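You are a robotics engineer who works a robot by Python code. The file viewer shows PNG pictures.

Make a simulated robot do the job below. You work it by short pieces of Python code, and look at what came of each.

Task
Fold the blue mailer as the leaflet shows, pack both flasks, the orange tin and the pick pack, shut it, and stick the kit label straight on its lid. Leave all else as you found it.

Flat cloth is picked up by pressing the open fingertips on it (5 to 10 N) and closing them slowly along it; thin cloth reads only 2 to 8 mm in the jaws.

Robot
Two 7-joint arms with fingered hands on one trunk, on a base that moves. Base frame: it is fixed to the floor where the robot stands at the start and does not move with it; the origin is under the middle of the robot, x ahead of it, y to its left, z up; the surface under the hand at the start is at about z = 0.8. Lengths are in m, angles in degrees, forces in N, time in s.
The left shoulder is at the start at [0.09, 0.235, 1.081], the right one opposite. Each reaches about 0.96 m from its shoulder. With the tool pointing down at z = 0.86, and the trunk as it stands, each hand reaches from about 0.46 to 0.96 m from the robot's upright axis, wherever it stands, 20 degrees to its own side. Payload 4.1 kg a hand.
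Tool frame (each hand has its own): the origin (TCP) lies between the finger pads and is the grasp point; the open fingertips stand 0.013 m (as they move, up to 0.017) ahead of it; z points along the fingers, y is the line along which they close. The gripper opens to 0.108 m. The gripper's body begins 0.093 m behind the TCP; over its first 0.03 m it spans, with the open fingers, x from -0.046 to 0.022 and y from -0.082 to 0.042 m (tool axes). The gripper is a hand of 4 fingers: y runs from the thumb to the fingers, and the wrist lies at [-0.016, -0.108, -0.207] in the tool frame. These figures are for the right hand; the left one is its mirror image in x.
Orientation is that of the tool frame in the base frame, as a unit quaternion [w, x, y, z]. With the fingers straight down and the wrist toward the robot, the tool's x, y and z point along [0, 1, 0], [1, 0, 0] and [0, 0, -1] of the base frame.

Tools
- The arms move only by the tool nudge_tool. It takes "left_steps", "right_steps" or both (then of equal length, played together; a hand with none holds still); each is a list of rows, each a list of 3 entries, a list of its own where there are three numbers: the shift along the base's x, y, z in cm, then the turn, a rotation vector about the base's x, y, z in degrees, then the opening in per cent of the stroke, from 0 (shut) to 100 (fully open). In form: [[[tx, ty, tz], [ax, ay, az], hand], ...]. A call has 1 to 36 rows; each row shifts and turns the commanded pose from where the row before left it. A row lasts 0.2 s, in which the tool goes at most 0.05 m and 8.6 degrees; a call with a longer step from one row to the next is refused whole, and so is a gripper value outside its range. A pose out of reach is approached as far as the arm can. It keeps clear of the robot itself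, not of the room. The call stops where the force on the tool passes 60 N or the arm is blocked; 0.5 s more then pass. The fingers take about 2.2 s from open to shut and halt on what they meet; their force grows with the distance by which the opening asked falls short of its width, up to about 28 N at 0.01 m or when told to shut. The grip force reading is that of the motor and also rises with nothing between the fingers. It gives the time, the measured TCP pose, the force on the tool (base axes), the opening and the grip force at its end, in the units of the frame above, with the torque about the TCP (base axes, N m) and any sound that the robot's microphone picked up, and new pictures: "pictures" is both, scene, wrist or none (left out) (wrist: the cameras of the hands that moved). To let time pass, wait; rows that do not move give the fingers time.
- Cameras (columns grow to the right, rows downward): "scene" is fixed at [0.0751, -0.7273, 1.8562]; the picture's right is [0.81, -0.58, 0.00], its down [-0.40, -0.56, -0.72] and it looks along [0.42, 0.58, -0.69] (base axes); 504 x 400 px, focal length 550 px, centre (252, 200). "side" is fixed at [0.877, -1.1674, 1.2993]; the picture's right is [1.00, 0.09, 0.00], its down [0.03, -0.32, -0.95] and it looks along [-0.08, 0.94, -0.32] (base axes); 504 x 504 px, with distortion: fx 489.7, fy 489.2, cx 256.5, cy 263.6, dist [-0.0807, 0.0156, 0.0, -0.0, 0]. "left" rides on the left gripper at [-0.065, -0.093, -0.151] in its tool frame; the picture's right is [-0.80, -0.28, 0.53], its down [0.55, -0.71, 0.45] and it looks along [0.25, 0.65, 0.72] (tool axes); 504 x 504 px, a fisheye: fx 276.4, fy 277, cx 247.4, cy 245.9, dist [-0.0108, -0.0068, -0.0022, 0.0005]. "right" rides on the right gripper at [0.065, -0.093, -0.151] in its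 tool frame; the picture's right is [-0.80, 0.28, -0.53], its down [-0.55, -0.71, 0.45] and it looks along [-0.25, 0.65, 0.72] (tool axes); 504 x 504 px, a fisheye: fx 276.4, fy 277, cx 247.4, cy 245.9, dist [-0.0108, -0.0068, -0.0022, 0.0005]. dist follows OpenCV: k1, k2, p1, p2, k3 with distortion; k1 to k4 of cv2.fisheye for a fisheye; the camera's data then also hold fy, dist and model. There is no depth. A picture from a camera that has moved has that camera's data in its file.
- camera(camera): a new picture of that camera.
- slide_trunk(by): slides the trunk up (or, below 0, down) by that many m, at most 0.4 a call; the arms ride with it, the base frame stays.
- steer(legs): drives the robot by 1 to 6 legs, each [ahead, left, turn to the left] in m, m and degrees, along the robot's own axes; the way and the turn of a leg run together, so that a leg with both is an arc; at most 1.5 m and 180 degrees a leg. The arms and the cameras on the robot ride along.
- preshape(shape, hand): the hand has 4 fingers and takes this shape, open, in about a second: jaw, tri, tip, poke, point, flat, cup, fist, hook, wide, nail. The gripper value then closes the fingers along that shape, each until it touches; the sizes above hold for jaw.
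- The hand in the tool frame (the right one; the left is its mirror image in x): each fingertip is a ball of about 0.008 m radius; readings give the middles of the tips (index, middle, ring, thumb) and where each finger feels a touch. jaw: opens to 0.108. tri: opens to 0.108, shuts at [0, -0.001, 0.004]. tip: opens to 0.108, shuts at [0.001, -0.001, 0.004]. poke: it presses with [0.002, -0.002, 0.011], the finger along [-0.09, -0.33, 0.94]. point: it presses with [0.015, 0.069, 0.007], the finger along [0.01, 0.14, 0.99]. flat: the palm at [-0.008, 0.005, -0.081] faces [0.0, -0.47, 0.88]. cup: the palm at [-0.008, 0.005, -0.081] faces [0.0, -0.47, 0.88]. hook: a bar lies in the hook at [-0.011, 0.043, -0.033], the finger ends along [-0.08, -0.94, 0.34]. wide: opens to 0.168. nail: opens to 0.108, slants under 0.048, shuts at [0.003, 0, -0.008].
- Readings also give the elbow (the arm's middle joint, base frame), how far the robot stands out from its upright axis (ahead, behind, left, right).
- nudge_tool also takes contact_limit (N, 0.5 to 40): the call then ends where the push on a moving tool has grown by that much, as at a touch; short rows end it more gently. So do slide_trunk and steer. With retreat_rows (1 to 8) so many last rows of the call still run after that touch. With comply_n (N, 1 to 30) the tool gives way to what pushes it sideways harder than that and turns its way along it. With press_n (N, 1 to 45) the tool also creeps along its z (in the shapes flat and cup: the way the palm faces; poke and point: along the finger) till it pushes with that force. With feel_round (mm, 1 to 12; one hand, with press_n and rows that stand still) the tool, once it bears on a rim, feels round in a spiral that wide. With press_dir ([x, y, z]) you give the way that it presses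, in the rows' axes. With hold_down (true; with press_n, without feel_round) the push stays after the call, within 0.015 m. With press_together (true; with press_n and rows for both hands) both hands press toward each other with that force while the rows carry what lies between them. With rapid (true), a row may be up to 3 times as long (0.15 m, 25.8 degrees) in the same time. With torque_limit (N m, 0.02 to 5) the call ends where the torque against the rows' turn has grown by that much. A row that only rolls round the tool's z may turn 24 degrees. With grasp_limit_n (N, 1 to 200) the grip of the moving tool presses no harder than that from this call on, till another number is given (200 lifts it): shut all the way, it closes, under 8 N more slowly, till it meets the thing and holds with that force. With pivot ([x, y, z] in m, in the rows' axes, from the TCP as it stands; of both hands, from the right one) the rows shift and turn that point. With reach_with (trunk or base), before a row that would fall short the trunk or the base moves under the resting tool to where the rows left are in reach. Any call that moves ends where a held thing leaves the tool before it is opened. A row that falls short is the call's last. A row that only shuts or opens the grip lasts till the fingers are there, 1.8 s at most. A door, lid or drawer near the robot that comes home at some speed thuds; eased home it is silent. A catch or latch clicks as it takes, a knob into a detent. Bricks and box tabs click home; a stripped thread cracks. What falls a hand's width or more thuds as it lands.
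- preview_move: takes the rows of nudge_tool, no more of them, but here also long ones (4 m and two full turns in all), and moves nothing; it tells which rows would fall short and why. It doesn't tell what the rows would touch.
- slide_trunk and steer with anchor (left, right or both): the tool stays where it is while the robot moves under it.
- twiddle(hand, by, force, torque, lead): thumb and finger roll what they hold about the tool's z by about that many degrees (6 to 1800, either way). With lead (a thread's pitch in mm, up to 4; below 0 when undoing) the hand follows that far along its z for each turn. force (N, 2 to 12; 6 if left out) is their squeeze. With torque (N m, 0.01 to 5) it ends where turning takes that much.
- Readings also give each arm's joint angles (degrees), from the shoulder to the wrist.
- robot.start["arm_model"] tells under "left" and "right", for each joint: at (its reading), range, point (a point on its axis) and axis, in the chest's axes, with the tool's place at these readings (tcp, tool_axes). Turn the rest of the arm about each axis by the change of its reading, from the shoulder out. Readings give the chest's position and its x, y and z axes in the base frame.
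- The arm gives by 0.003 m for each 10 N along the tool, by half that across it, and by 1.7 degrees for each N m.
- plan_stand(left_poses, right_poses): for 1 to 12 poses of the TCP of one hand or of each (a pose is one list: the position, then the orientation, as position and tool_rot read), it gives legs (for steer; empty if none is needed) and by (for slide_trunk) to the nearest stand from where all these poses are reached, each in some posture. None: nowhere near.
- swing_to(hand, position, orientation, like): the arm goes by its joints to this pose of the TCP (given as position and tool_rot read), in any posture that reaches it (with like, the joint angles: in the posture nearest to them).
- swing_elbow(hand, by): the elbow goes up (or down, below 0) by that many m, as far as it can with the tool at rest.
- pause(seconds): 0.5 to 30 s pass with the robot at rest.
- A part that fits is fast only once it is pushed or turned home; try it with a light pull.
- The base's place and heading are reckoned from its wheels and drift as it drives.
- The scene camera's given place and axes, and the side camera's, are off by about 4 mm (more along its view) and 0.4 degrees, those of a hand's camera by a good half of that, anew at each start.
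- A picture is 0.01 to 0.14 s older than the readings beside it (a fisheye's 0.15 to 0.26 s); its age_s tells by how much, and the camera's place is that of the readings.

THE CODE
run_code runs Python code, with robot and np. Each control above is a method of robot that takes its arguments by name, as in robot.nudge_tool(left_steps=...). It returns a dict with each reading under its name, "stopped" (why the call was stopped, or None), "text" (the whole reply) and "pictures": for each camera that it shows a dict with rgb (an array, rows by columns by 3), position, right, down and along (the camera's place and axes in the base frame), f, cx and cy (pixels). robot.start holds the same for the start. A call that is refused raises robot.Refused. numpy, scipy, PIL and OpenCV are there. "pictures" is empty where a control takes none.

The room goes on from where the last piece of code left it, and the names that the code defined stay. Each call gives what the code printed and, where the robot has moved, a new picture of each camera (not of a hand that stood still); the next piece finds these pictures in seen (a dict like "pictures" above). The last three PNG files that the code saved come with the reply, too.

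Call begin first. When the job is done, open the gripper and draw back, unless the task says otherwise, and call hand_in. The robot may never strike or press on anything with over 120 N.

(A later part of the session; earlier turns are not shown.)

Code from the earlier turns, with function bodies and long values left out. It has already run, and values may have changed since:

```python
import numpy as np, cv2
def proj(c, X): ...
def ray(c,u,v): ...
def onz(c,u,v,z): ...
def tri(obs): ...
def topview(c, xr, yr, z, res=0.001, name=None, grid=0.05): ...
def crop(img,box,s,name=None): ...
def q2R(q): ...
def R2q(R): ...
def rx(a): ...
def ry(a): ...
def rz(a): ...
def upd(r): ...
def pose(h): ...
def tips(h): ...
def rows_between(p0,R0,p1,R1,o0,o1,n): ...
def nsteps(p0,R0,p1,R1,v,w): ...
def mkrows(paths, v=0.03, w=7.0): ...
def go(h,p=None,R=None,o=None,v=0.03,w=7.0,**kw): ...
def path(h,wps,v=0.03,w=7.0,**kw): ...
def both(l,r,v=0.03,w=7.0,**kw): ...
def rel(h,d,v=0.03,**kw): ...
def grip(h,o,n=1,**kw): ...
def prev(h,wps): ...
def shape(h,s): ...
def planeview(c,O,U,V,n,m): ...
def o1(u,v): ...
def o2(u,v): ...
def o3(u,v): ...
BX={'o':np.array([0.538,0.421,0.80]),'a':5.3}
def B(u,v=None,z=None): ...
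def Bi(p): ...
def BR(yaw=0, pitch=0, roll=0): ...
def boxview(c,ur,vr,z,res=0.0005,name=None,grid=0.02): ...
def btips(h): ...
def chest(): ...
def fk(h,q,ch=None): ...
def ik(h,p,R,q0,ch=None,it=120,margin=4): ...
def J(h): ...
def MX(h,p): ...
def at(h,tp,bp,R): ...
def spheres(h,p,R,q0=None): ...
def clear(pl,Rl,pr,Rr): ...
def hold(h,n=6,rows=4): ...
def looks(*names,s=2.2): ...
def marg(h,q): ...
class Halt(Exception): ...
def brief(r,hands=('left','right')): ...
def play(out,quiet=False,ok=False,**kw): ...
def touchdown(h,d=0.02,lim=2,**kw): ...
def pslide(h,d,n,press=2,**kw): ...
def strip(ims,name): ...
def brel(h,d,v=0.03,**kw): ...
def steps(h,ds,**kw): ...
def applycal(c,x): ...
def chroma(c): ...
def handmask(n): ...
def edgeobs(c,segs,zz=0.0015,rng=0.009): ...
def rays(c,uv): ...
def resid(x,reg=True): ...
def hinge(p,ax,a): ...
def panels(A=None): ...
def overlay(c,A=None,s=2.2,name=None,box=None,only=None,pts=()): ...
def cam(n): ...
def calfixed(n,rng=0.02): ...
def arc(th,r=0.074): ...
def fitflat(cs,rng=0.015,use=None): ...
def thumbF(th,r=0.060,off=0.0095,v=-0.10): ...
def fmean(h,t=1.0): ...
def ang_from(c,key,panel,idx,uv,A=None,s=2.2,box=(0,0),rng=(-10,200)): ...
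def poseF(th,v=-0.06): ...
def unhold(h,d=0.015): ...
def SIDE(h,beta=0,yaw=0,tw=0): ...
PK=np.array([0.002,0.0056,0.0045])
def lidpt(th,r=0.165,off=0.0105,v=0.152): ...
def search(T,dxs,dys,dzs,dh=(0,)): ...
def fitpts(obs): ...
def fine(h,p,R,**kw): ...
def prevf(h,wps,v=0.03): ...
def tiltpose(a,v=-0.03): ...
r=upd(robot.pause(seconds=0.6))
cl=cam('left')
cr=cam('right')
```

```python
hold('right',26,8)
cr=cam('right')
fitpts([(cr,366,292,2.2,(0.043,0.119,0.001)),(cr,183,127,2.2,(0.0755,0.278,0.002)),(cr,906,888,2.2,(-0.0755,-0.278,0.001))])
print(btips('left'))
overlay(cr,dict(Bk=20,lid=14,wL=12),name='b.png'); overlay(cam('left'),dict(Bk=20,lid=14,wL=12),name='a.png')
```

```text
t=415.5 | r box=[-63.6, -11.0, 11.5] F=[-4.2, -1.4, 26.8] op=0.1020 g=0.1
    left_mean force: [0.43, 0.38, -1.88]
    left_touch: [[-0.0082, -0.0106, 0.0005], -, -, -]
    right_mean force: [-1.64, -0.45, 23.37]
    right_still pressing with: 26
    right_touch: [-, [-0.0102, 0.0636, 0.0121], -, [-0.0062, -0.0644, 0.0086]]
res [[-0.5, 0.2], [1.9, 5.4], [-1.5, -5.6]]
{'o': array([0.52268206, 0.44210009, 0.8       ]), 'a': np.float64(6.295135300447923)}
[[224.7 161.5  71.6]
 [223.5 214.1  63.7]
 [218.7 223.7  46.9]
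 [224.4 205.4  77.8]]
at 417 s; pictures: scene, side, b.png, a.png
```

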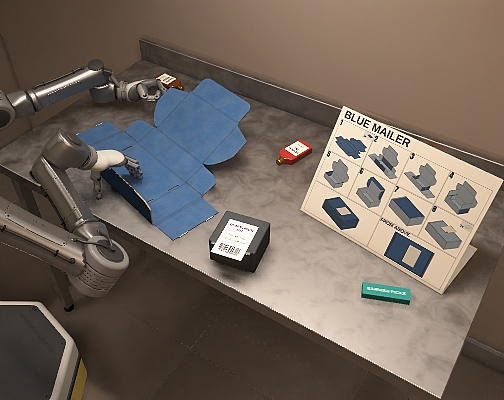

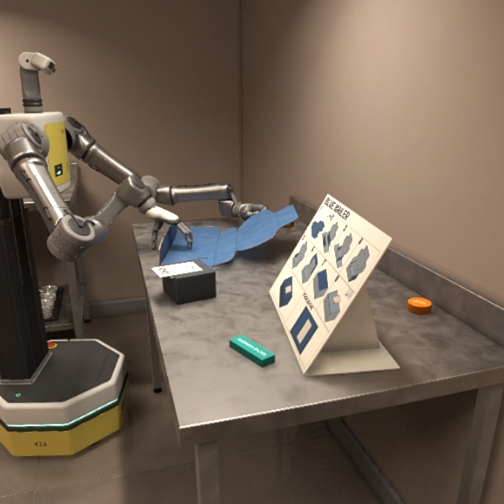

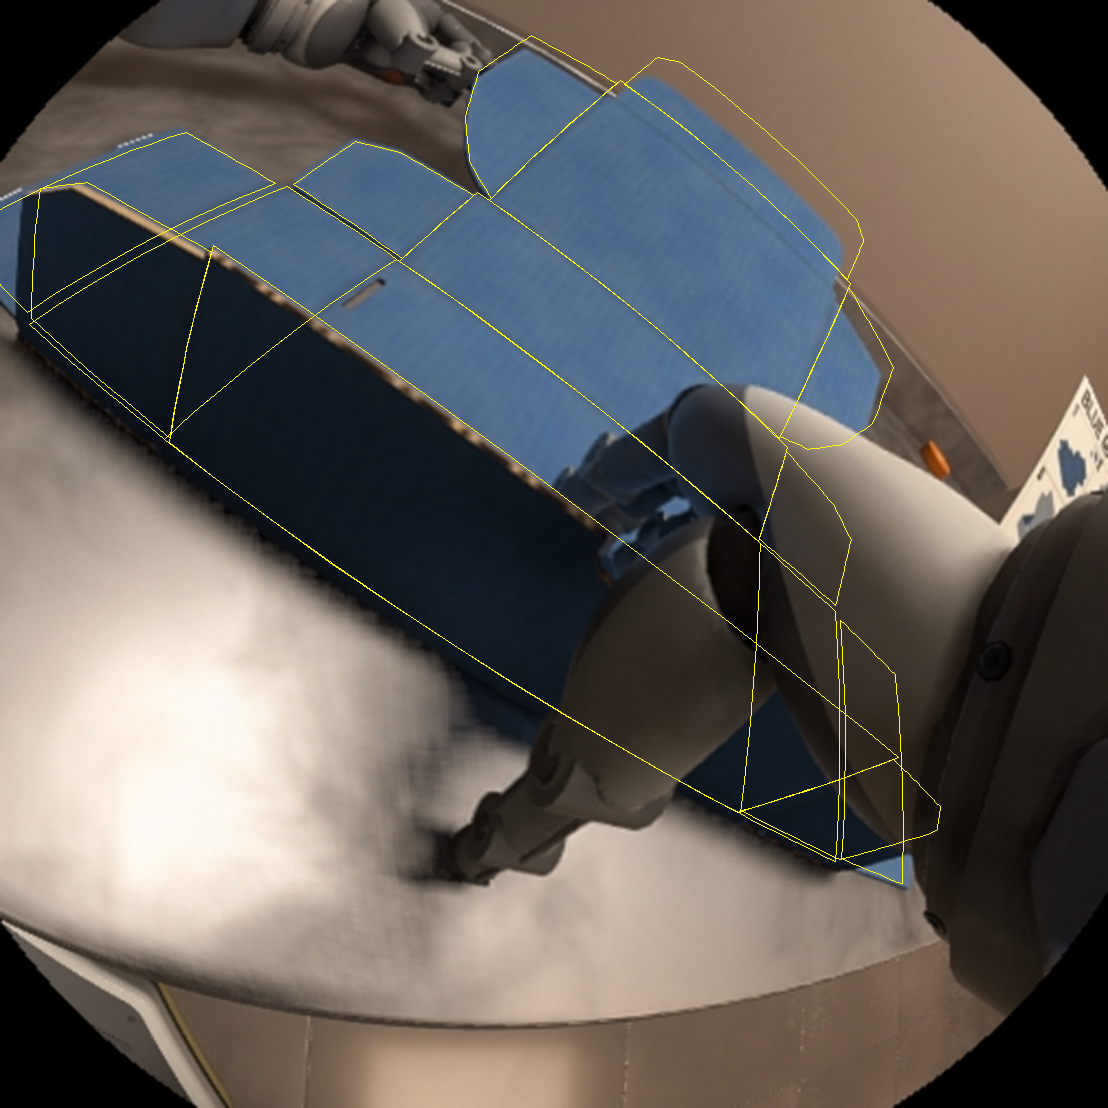

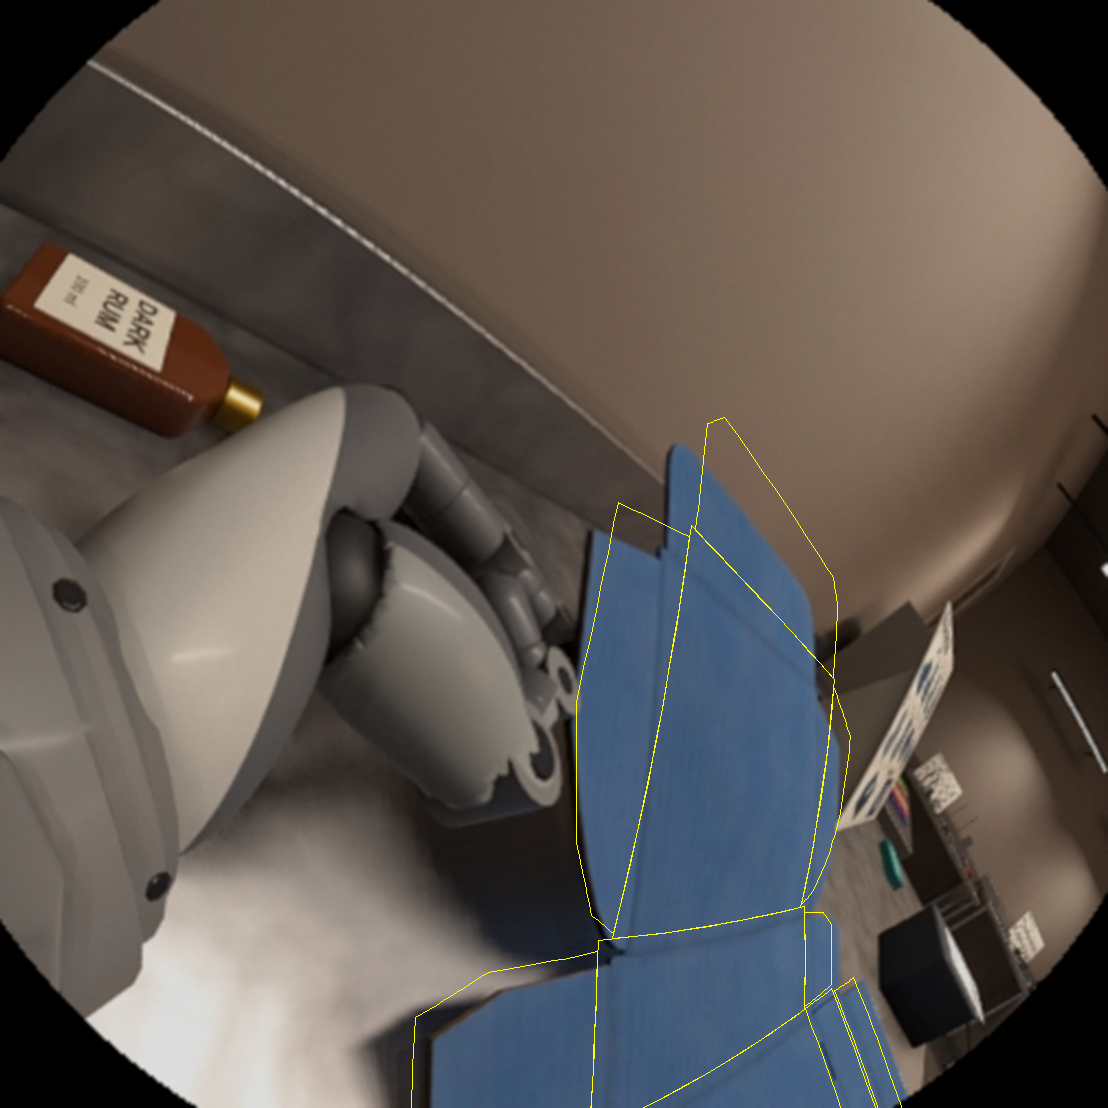

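```python
BX['o']=B(-0.002,-0.001,0)
def lidpose(ph,r=0.168,v=0.148):
    t=np.radians(ph); R=SIDE('left',5,3,-max(0,ph-60)*0.4)
    return at('left',PK,[0.0813+r*np.cos(t),v,r*np.sin(t)],R),R,None
print(Bi(pose('left')[0]+pose('left')[1]@MX('left',PK)))
print(np.round(rz(-BX['a'])@lidpose(130)[1],2))
path('left',[lidpose(p) for p in (26,30,35,40)],v=0.005,quiet=True); fmean('left',0.6); print(btips('left')[0])
a=crop(cam('left'),(150,100,454,504),2.4)
path('left',[lidpose(p) for p in np.arange(45,75.1,5)],v=0.007,quiet=True); fmean('left',0.6); print(btips('left')[0])
strip([a,crop(cam('left'),(150,100,454,504),2.4)],'a.png')
overlay(cam('right'),dict(Bk=70,lid=10,wL=10),name='b.png'); crop(cam('side'),(130,130,310,290),6,'c.png')
```

```text
[0.24005382 0.15966652 0.06886603]
[[ 0.46  0.88  0.05]
 [ 0.1   0.01 -0.99]
 [-0.88  0.47 -0.09]]
   mean left [ 0.96  1.56 -1.83] [[-0.0076, -0.0109, 0.0015], None, None, [-0.0073, -0.0262, -0.0215]]
[197.5 152.9 110.8]
   mean left [ 1.28  1.84 -1.13] [[-0.0054, -0.0105, 0.004], None, None, [-0.0028, -0.0247, -0.0201]]
[110.7 150.3 164. ]
at 429 s; pictures: scene, left, side, a.png, b.png, c.png
```

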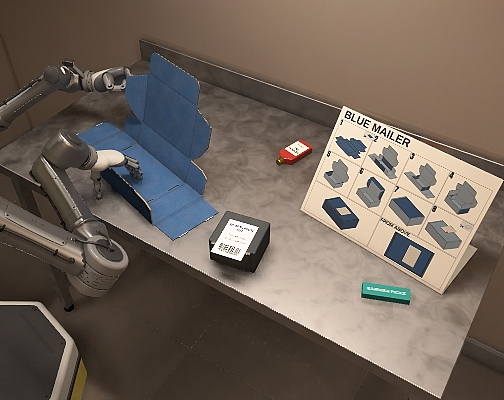

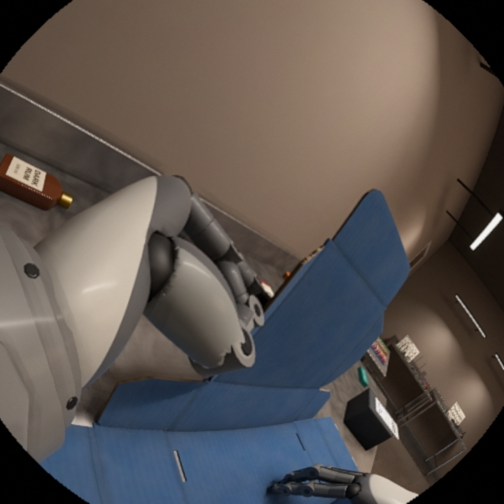

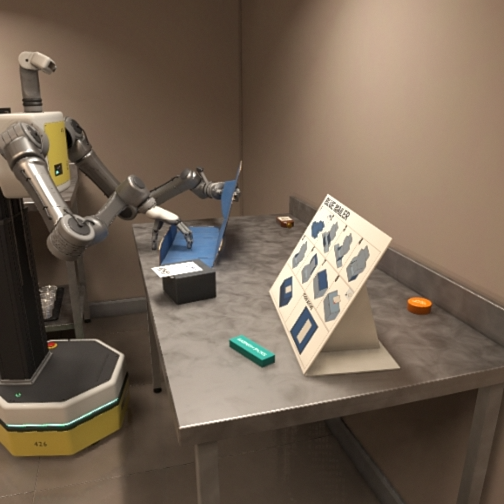

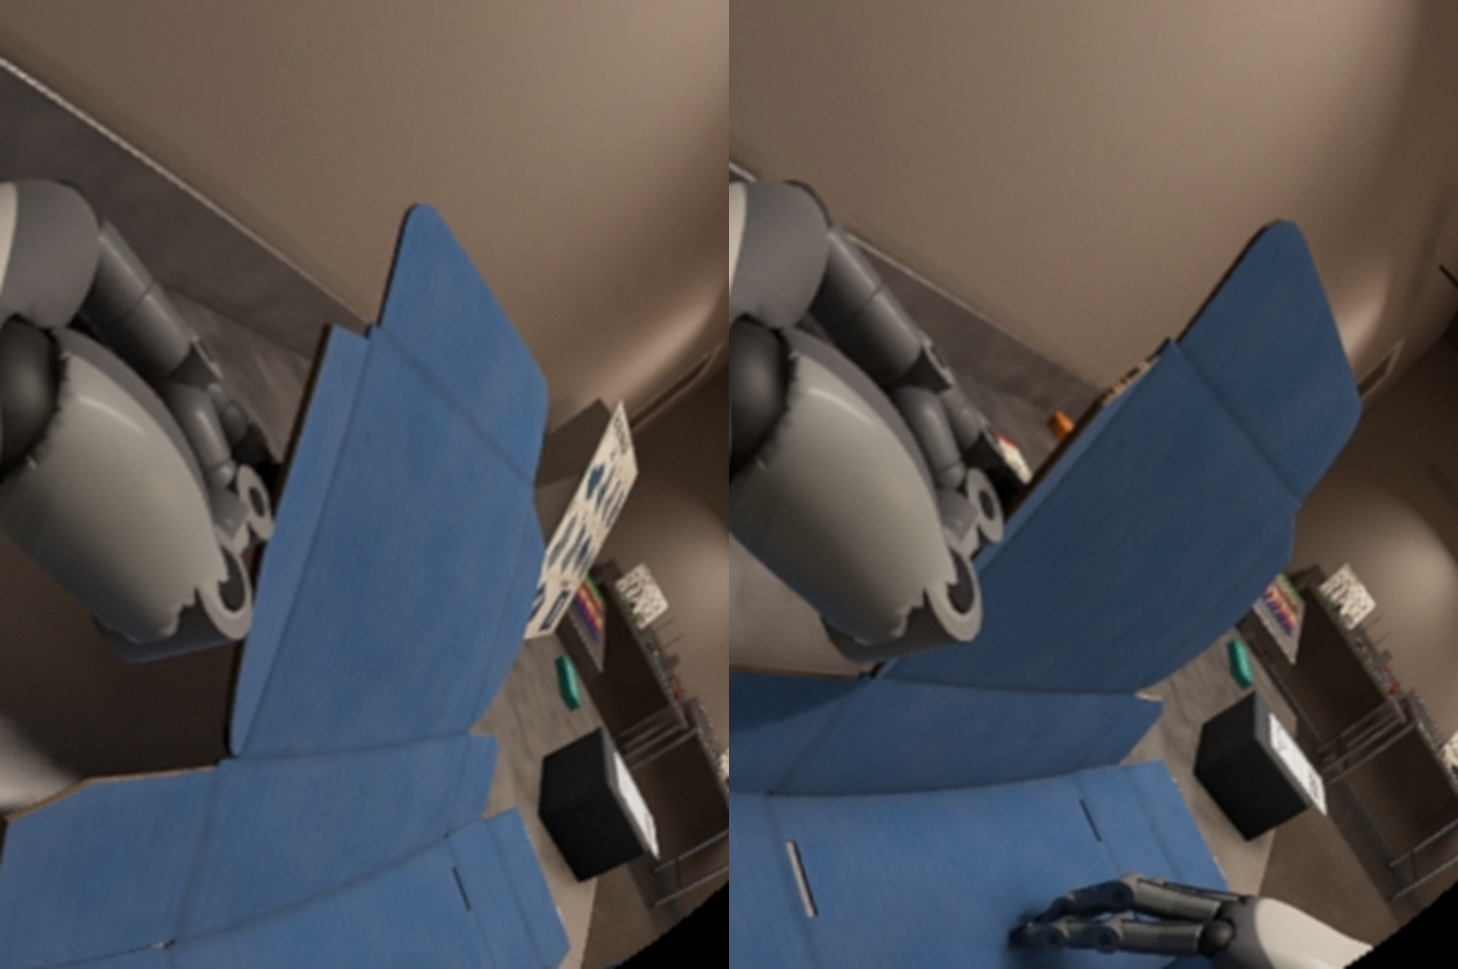

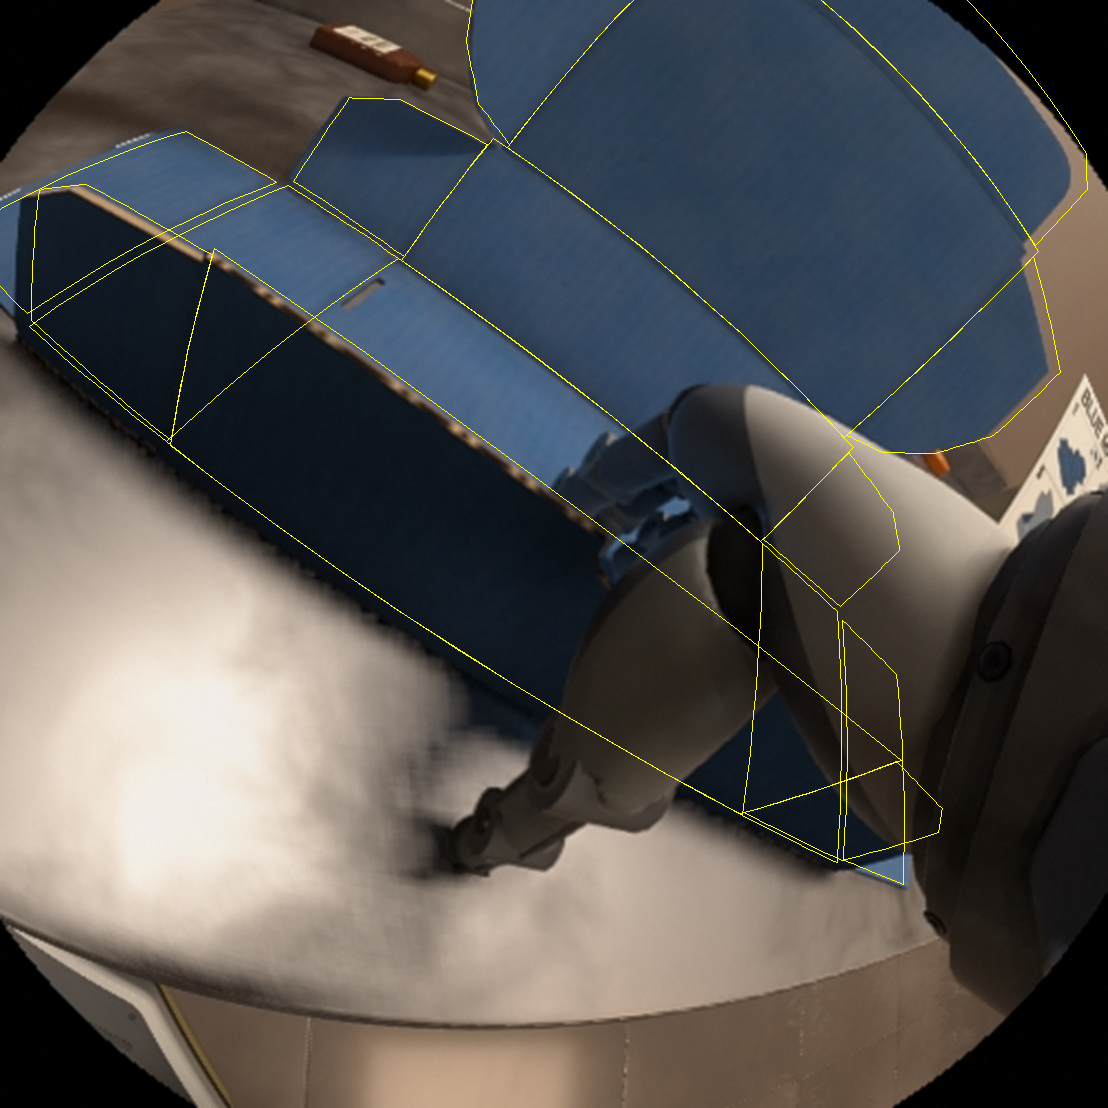

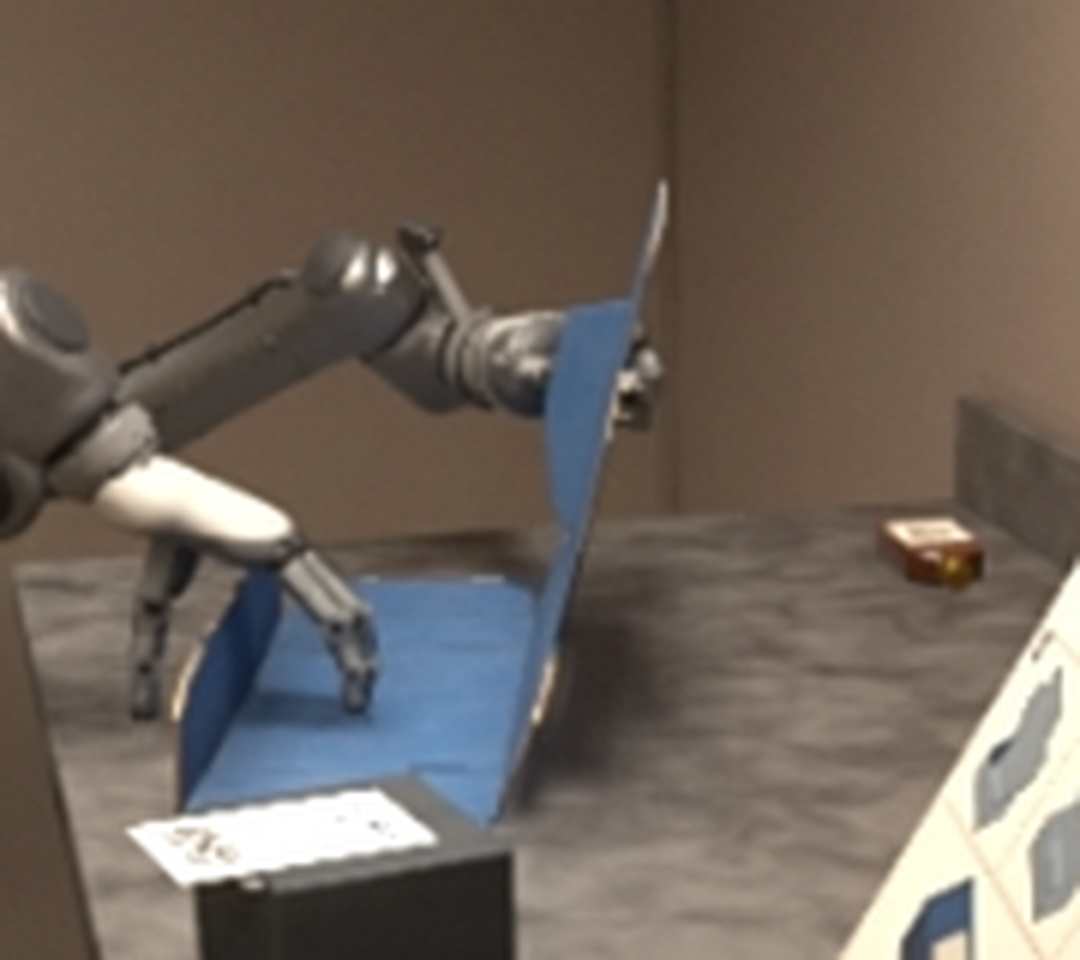

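```python
path('left',[lidpose(p,v=0.152) for p in np.arange(80,112.1,4)],v=0.007,quiet=True); fmean('left',0.6); print(btips('left')[0])
overlay(cam('left'),dict(Bk=108,lid=10,wL=15),name='a.png')
overlay(cam('right'),dict(Bk=108,lid=10,wL=15),name='b.png'); crop(cam('side'),(110,130,290,290),6,'c.png')
```

```text
mean left [0.78 0.93 0.71] [[-0.0033, -0.0086, 0.0052], None, None, None]
[  9.5 154.4 152.3]
at 437 s; pictures: scene, left, side, a.png, b.png, c.png
```

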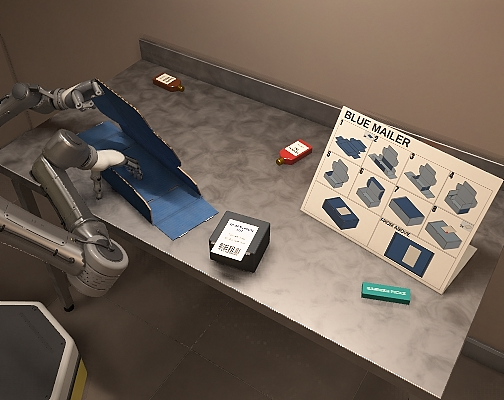

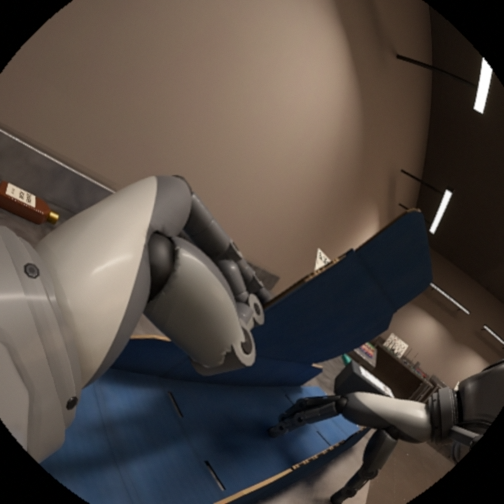

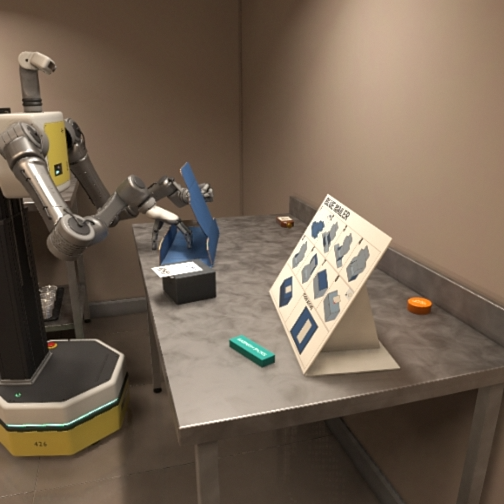

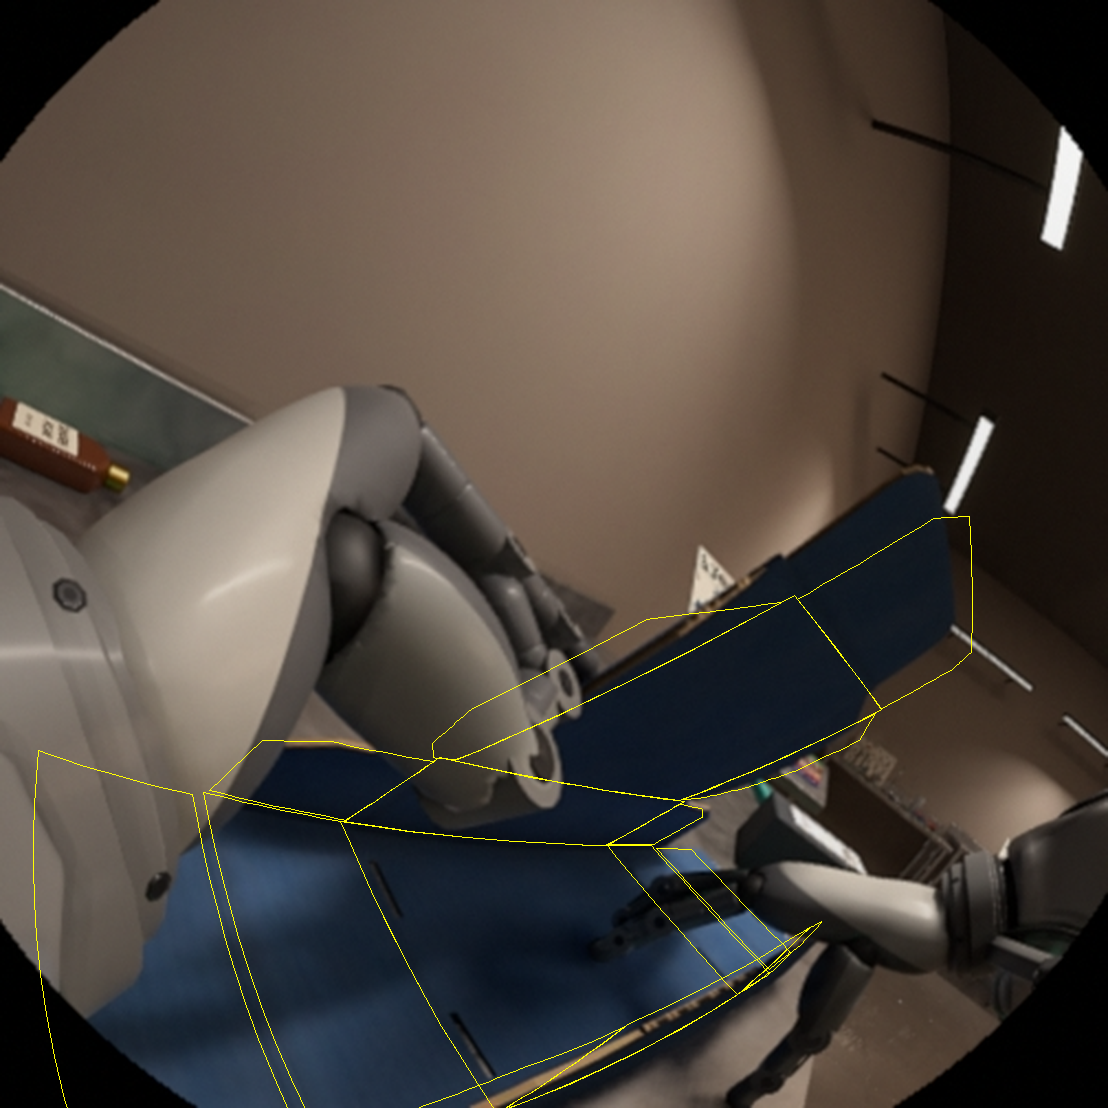

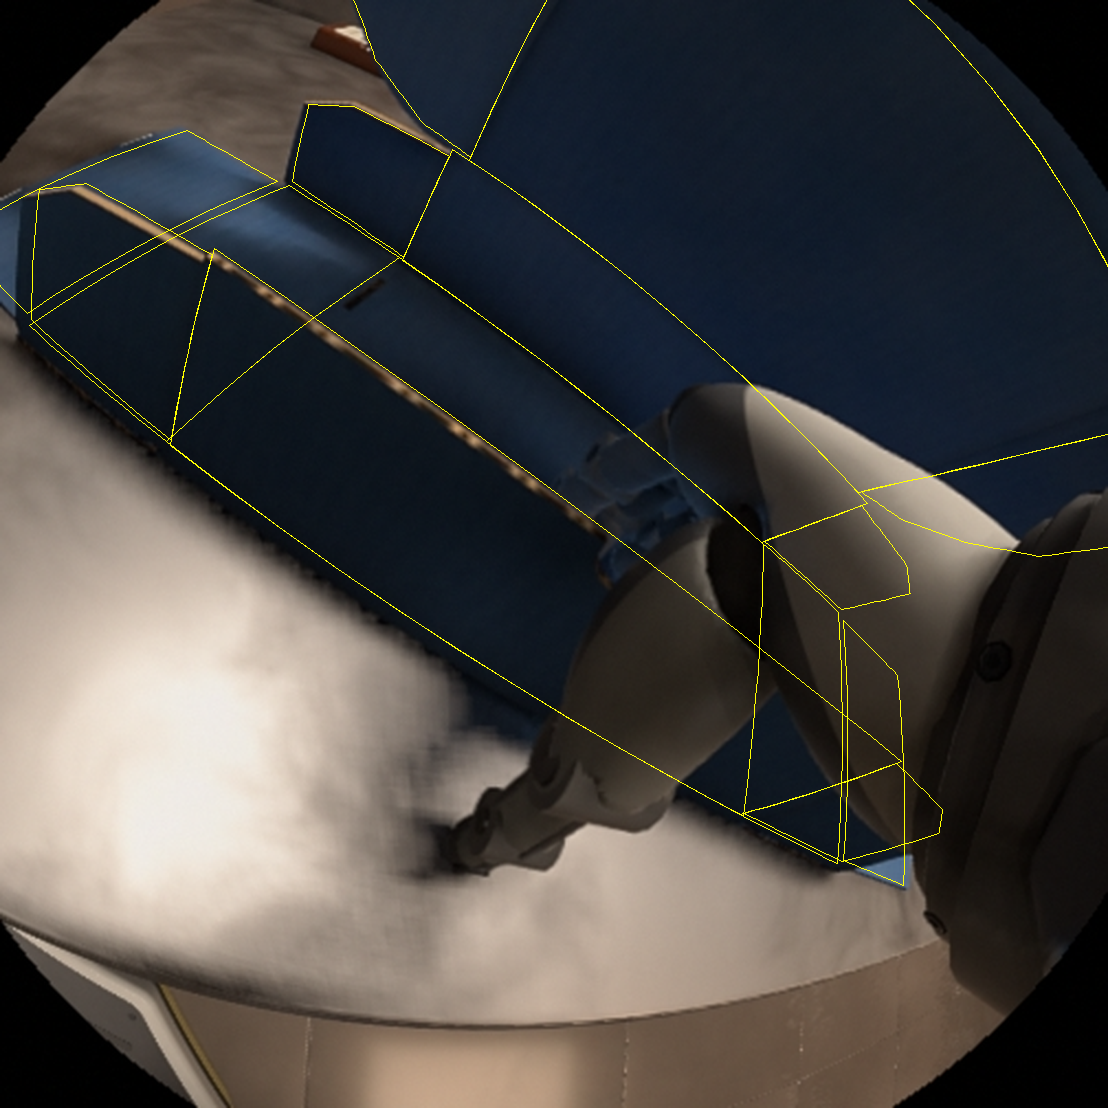

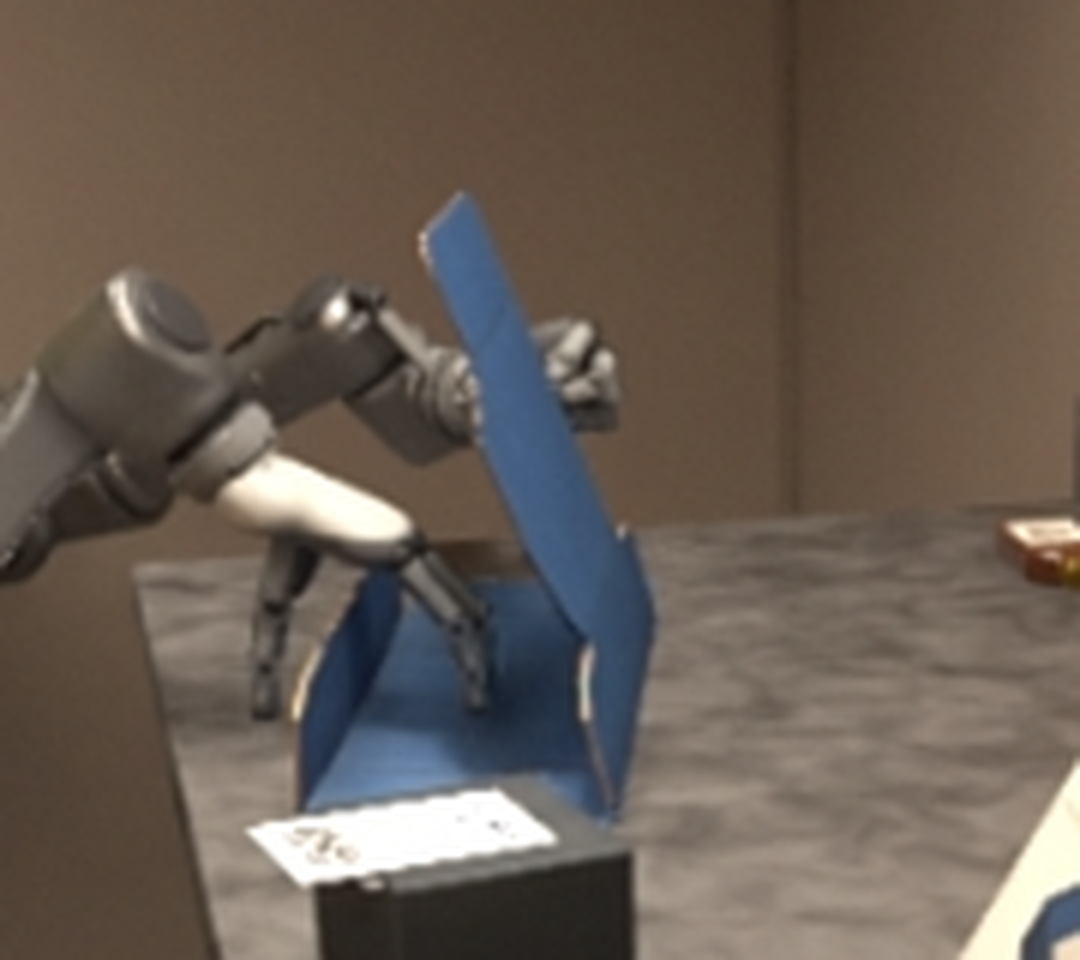

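```python
path('left',[lidpose(p,v=0.150) for p in np.arange(115,124.1,3)],v=0.006,quiet=True); fmean('left',1.0); print(btips('left')[0])
a=crop(cam('side'),(110,130,290,290),4.5)
path('left',[lidpose(p,v=0.153) for p in np.arange(118,77,-5)],v=0.008,quiet=True); fmean('left',1.0)
strip([a,crop(cam('side'),(110,130,290,290),4.5)],'c.png')
overlay(cam('left'),dict(Bk=90,lid=0,wL=15),name='a.png')
overlay(cam('right'),dict(Bk=90,lid=0,wL=15),name='b.png')
```

```text
mean left [0.47 0.94 1.21] [[-0.0012, -0.0048, 0.0071], None, None, None]
[-15.1 148.6 137.3]
   mean left [-0.22  1.25 -0.05] [None, None, None, [-0.0023, -0.0193, -0.0196]]
at 450 s; pictures: scene, left, side, c.png, a.png, b.png
```

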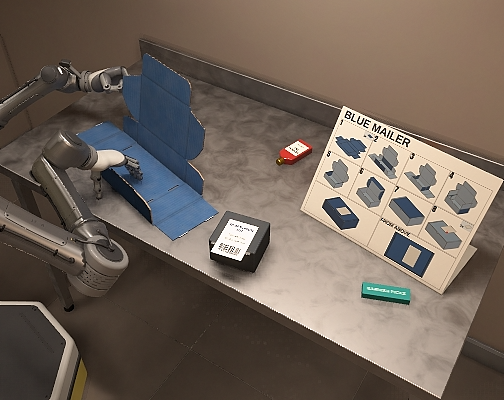

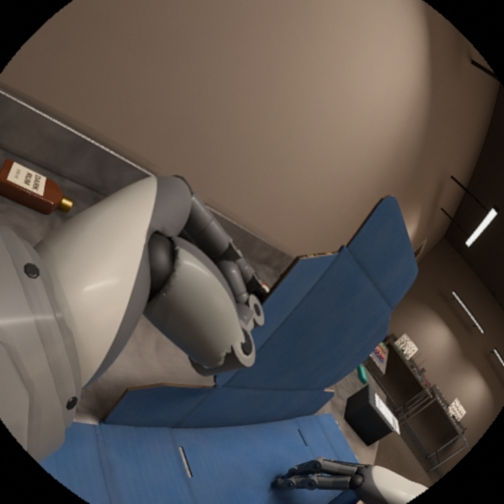

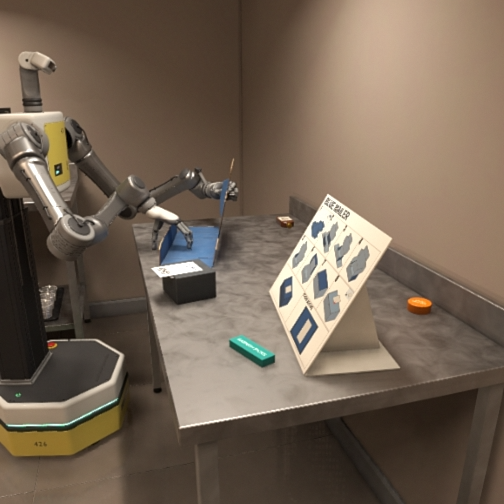

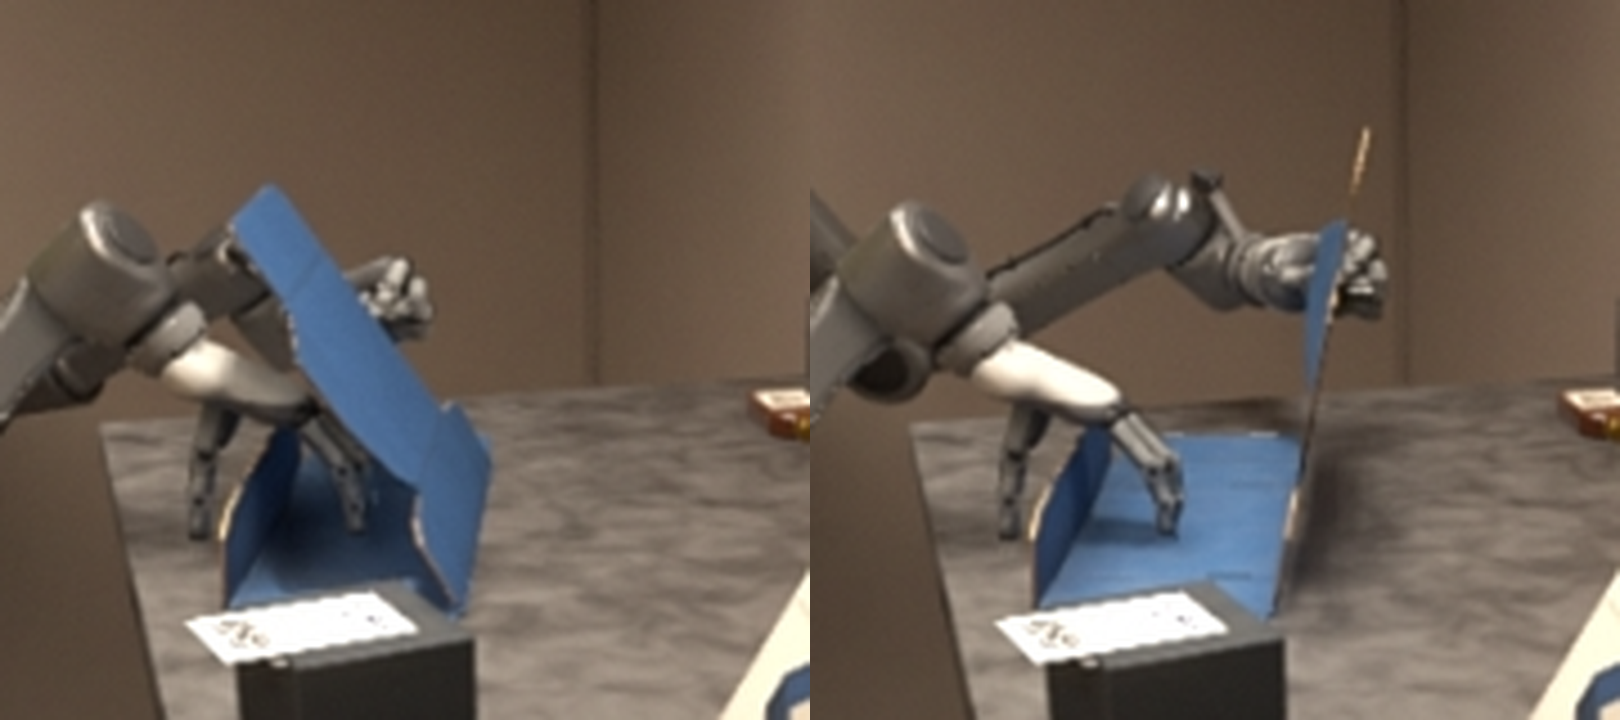

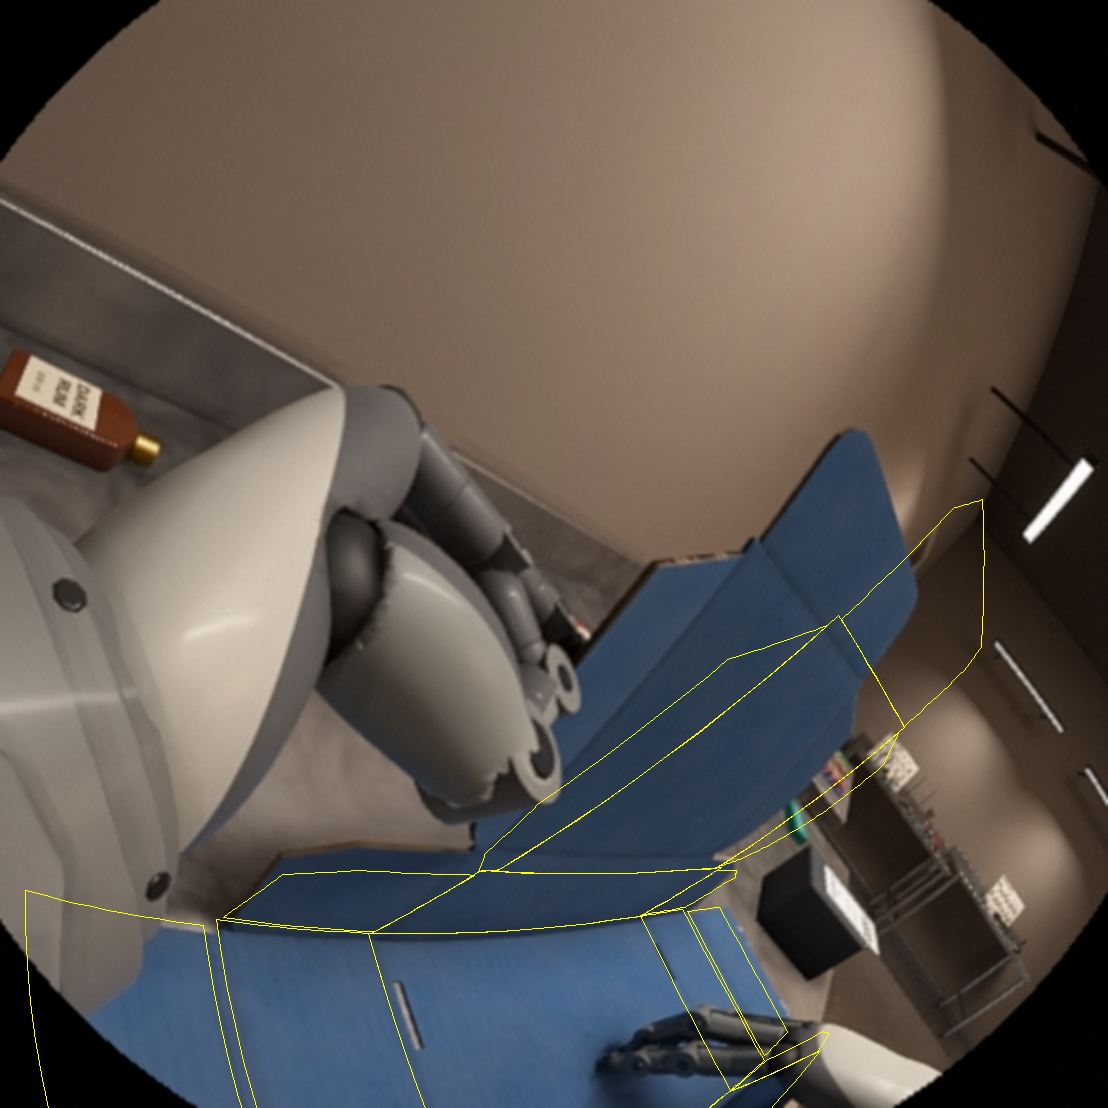

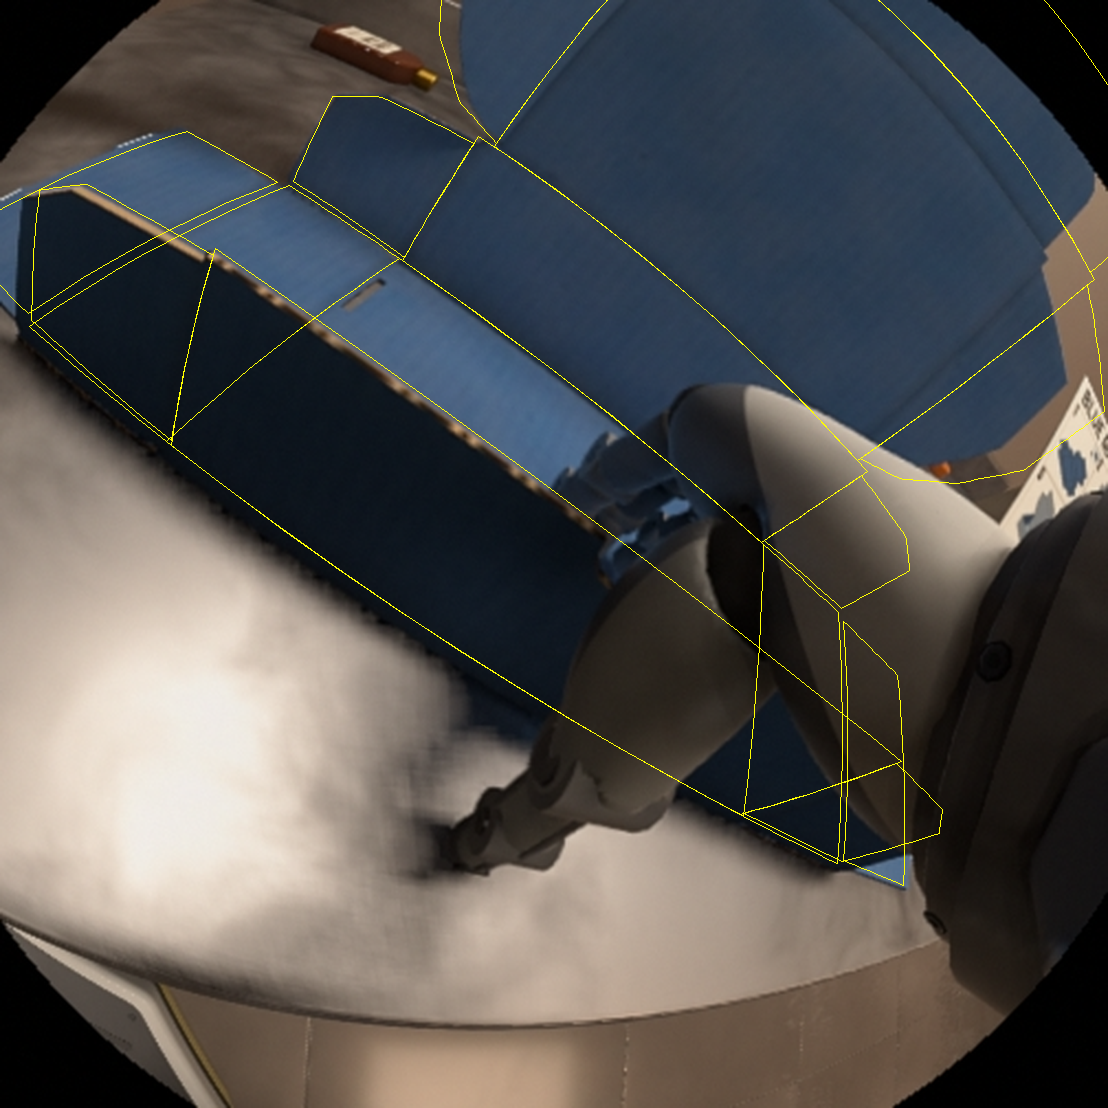

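```python
brel('left',[0.003,0.016,0],v=0.004,quiet=True); fmean('left',1.5); print(btips('left')[0])
crop(cam('side'),(110,130,290,290),5,'c.png')
overlay(cam('left'),dict(Bk=84,lid=0,wL=5),name='a.png')
```

```text
mean left [ 0.13  0.15 -0.14] 
[114.5 169.9 163.4]
at 456 s; pictures: scene, left, side, c.png, a.png
```

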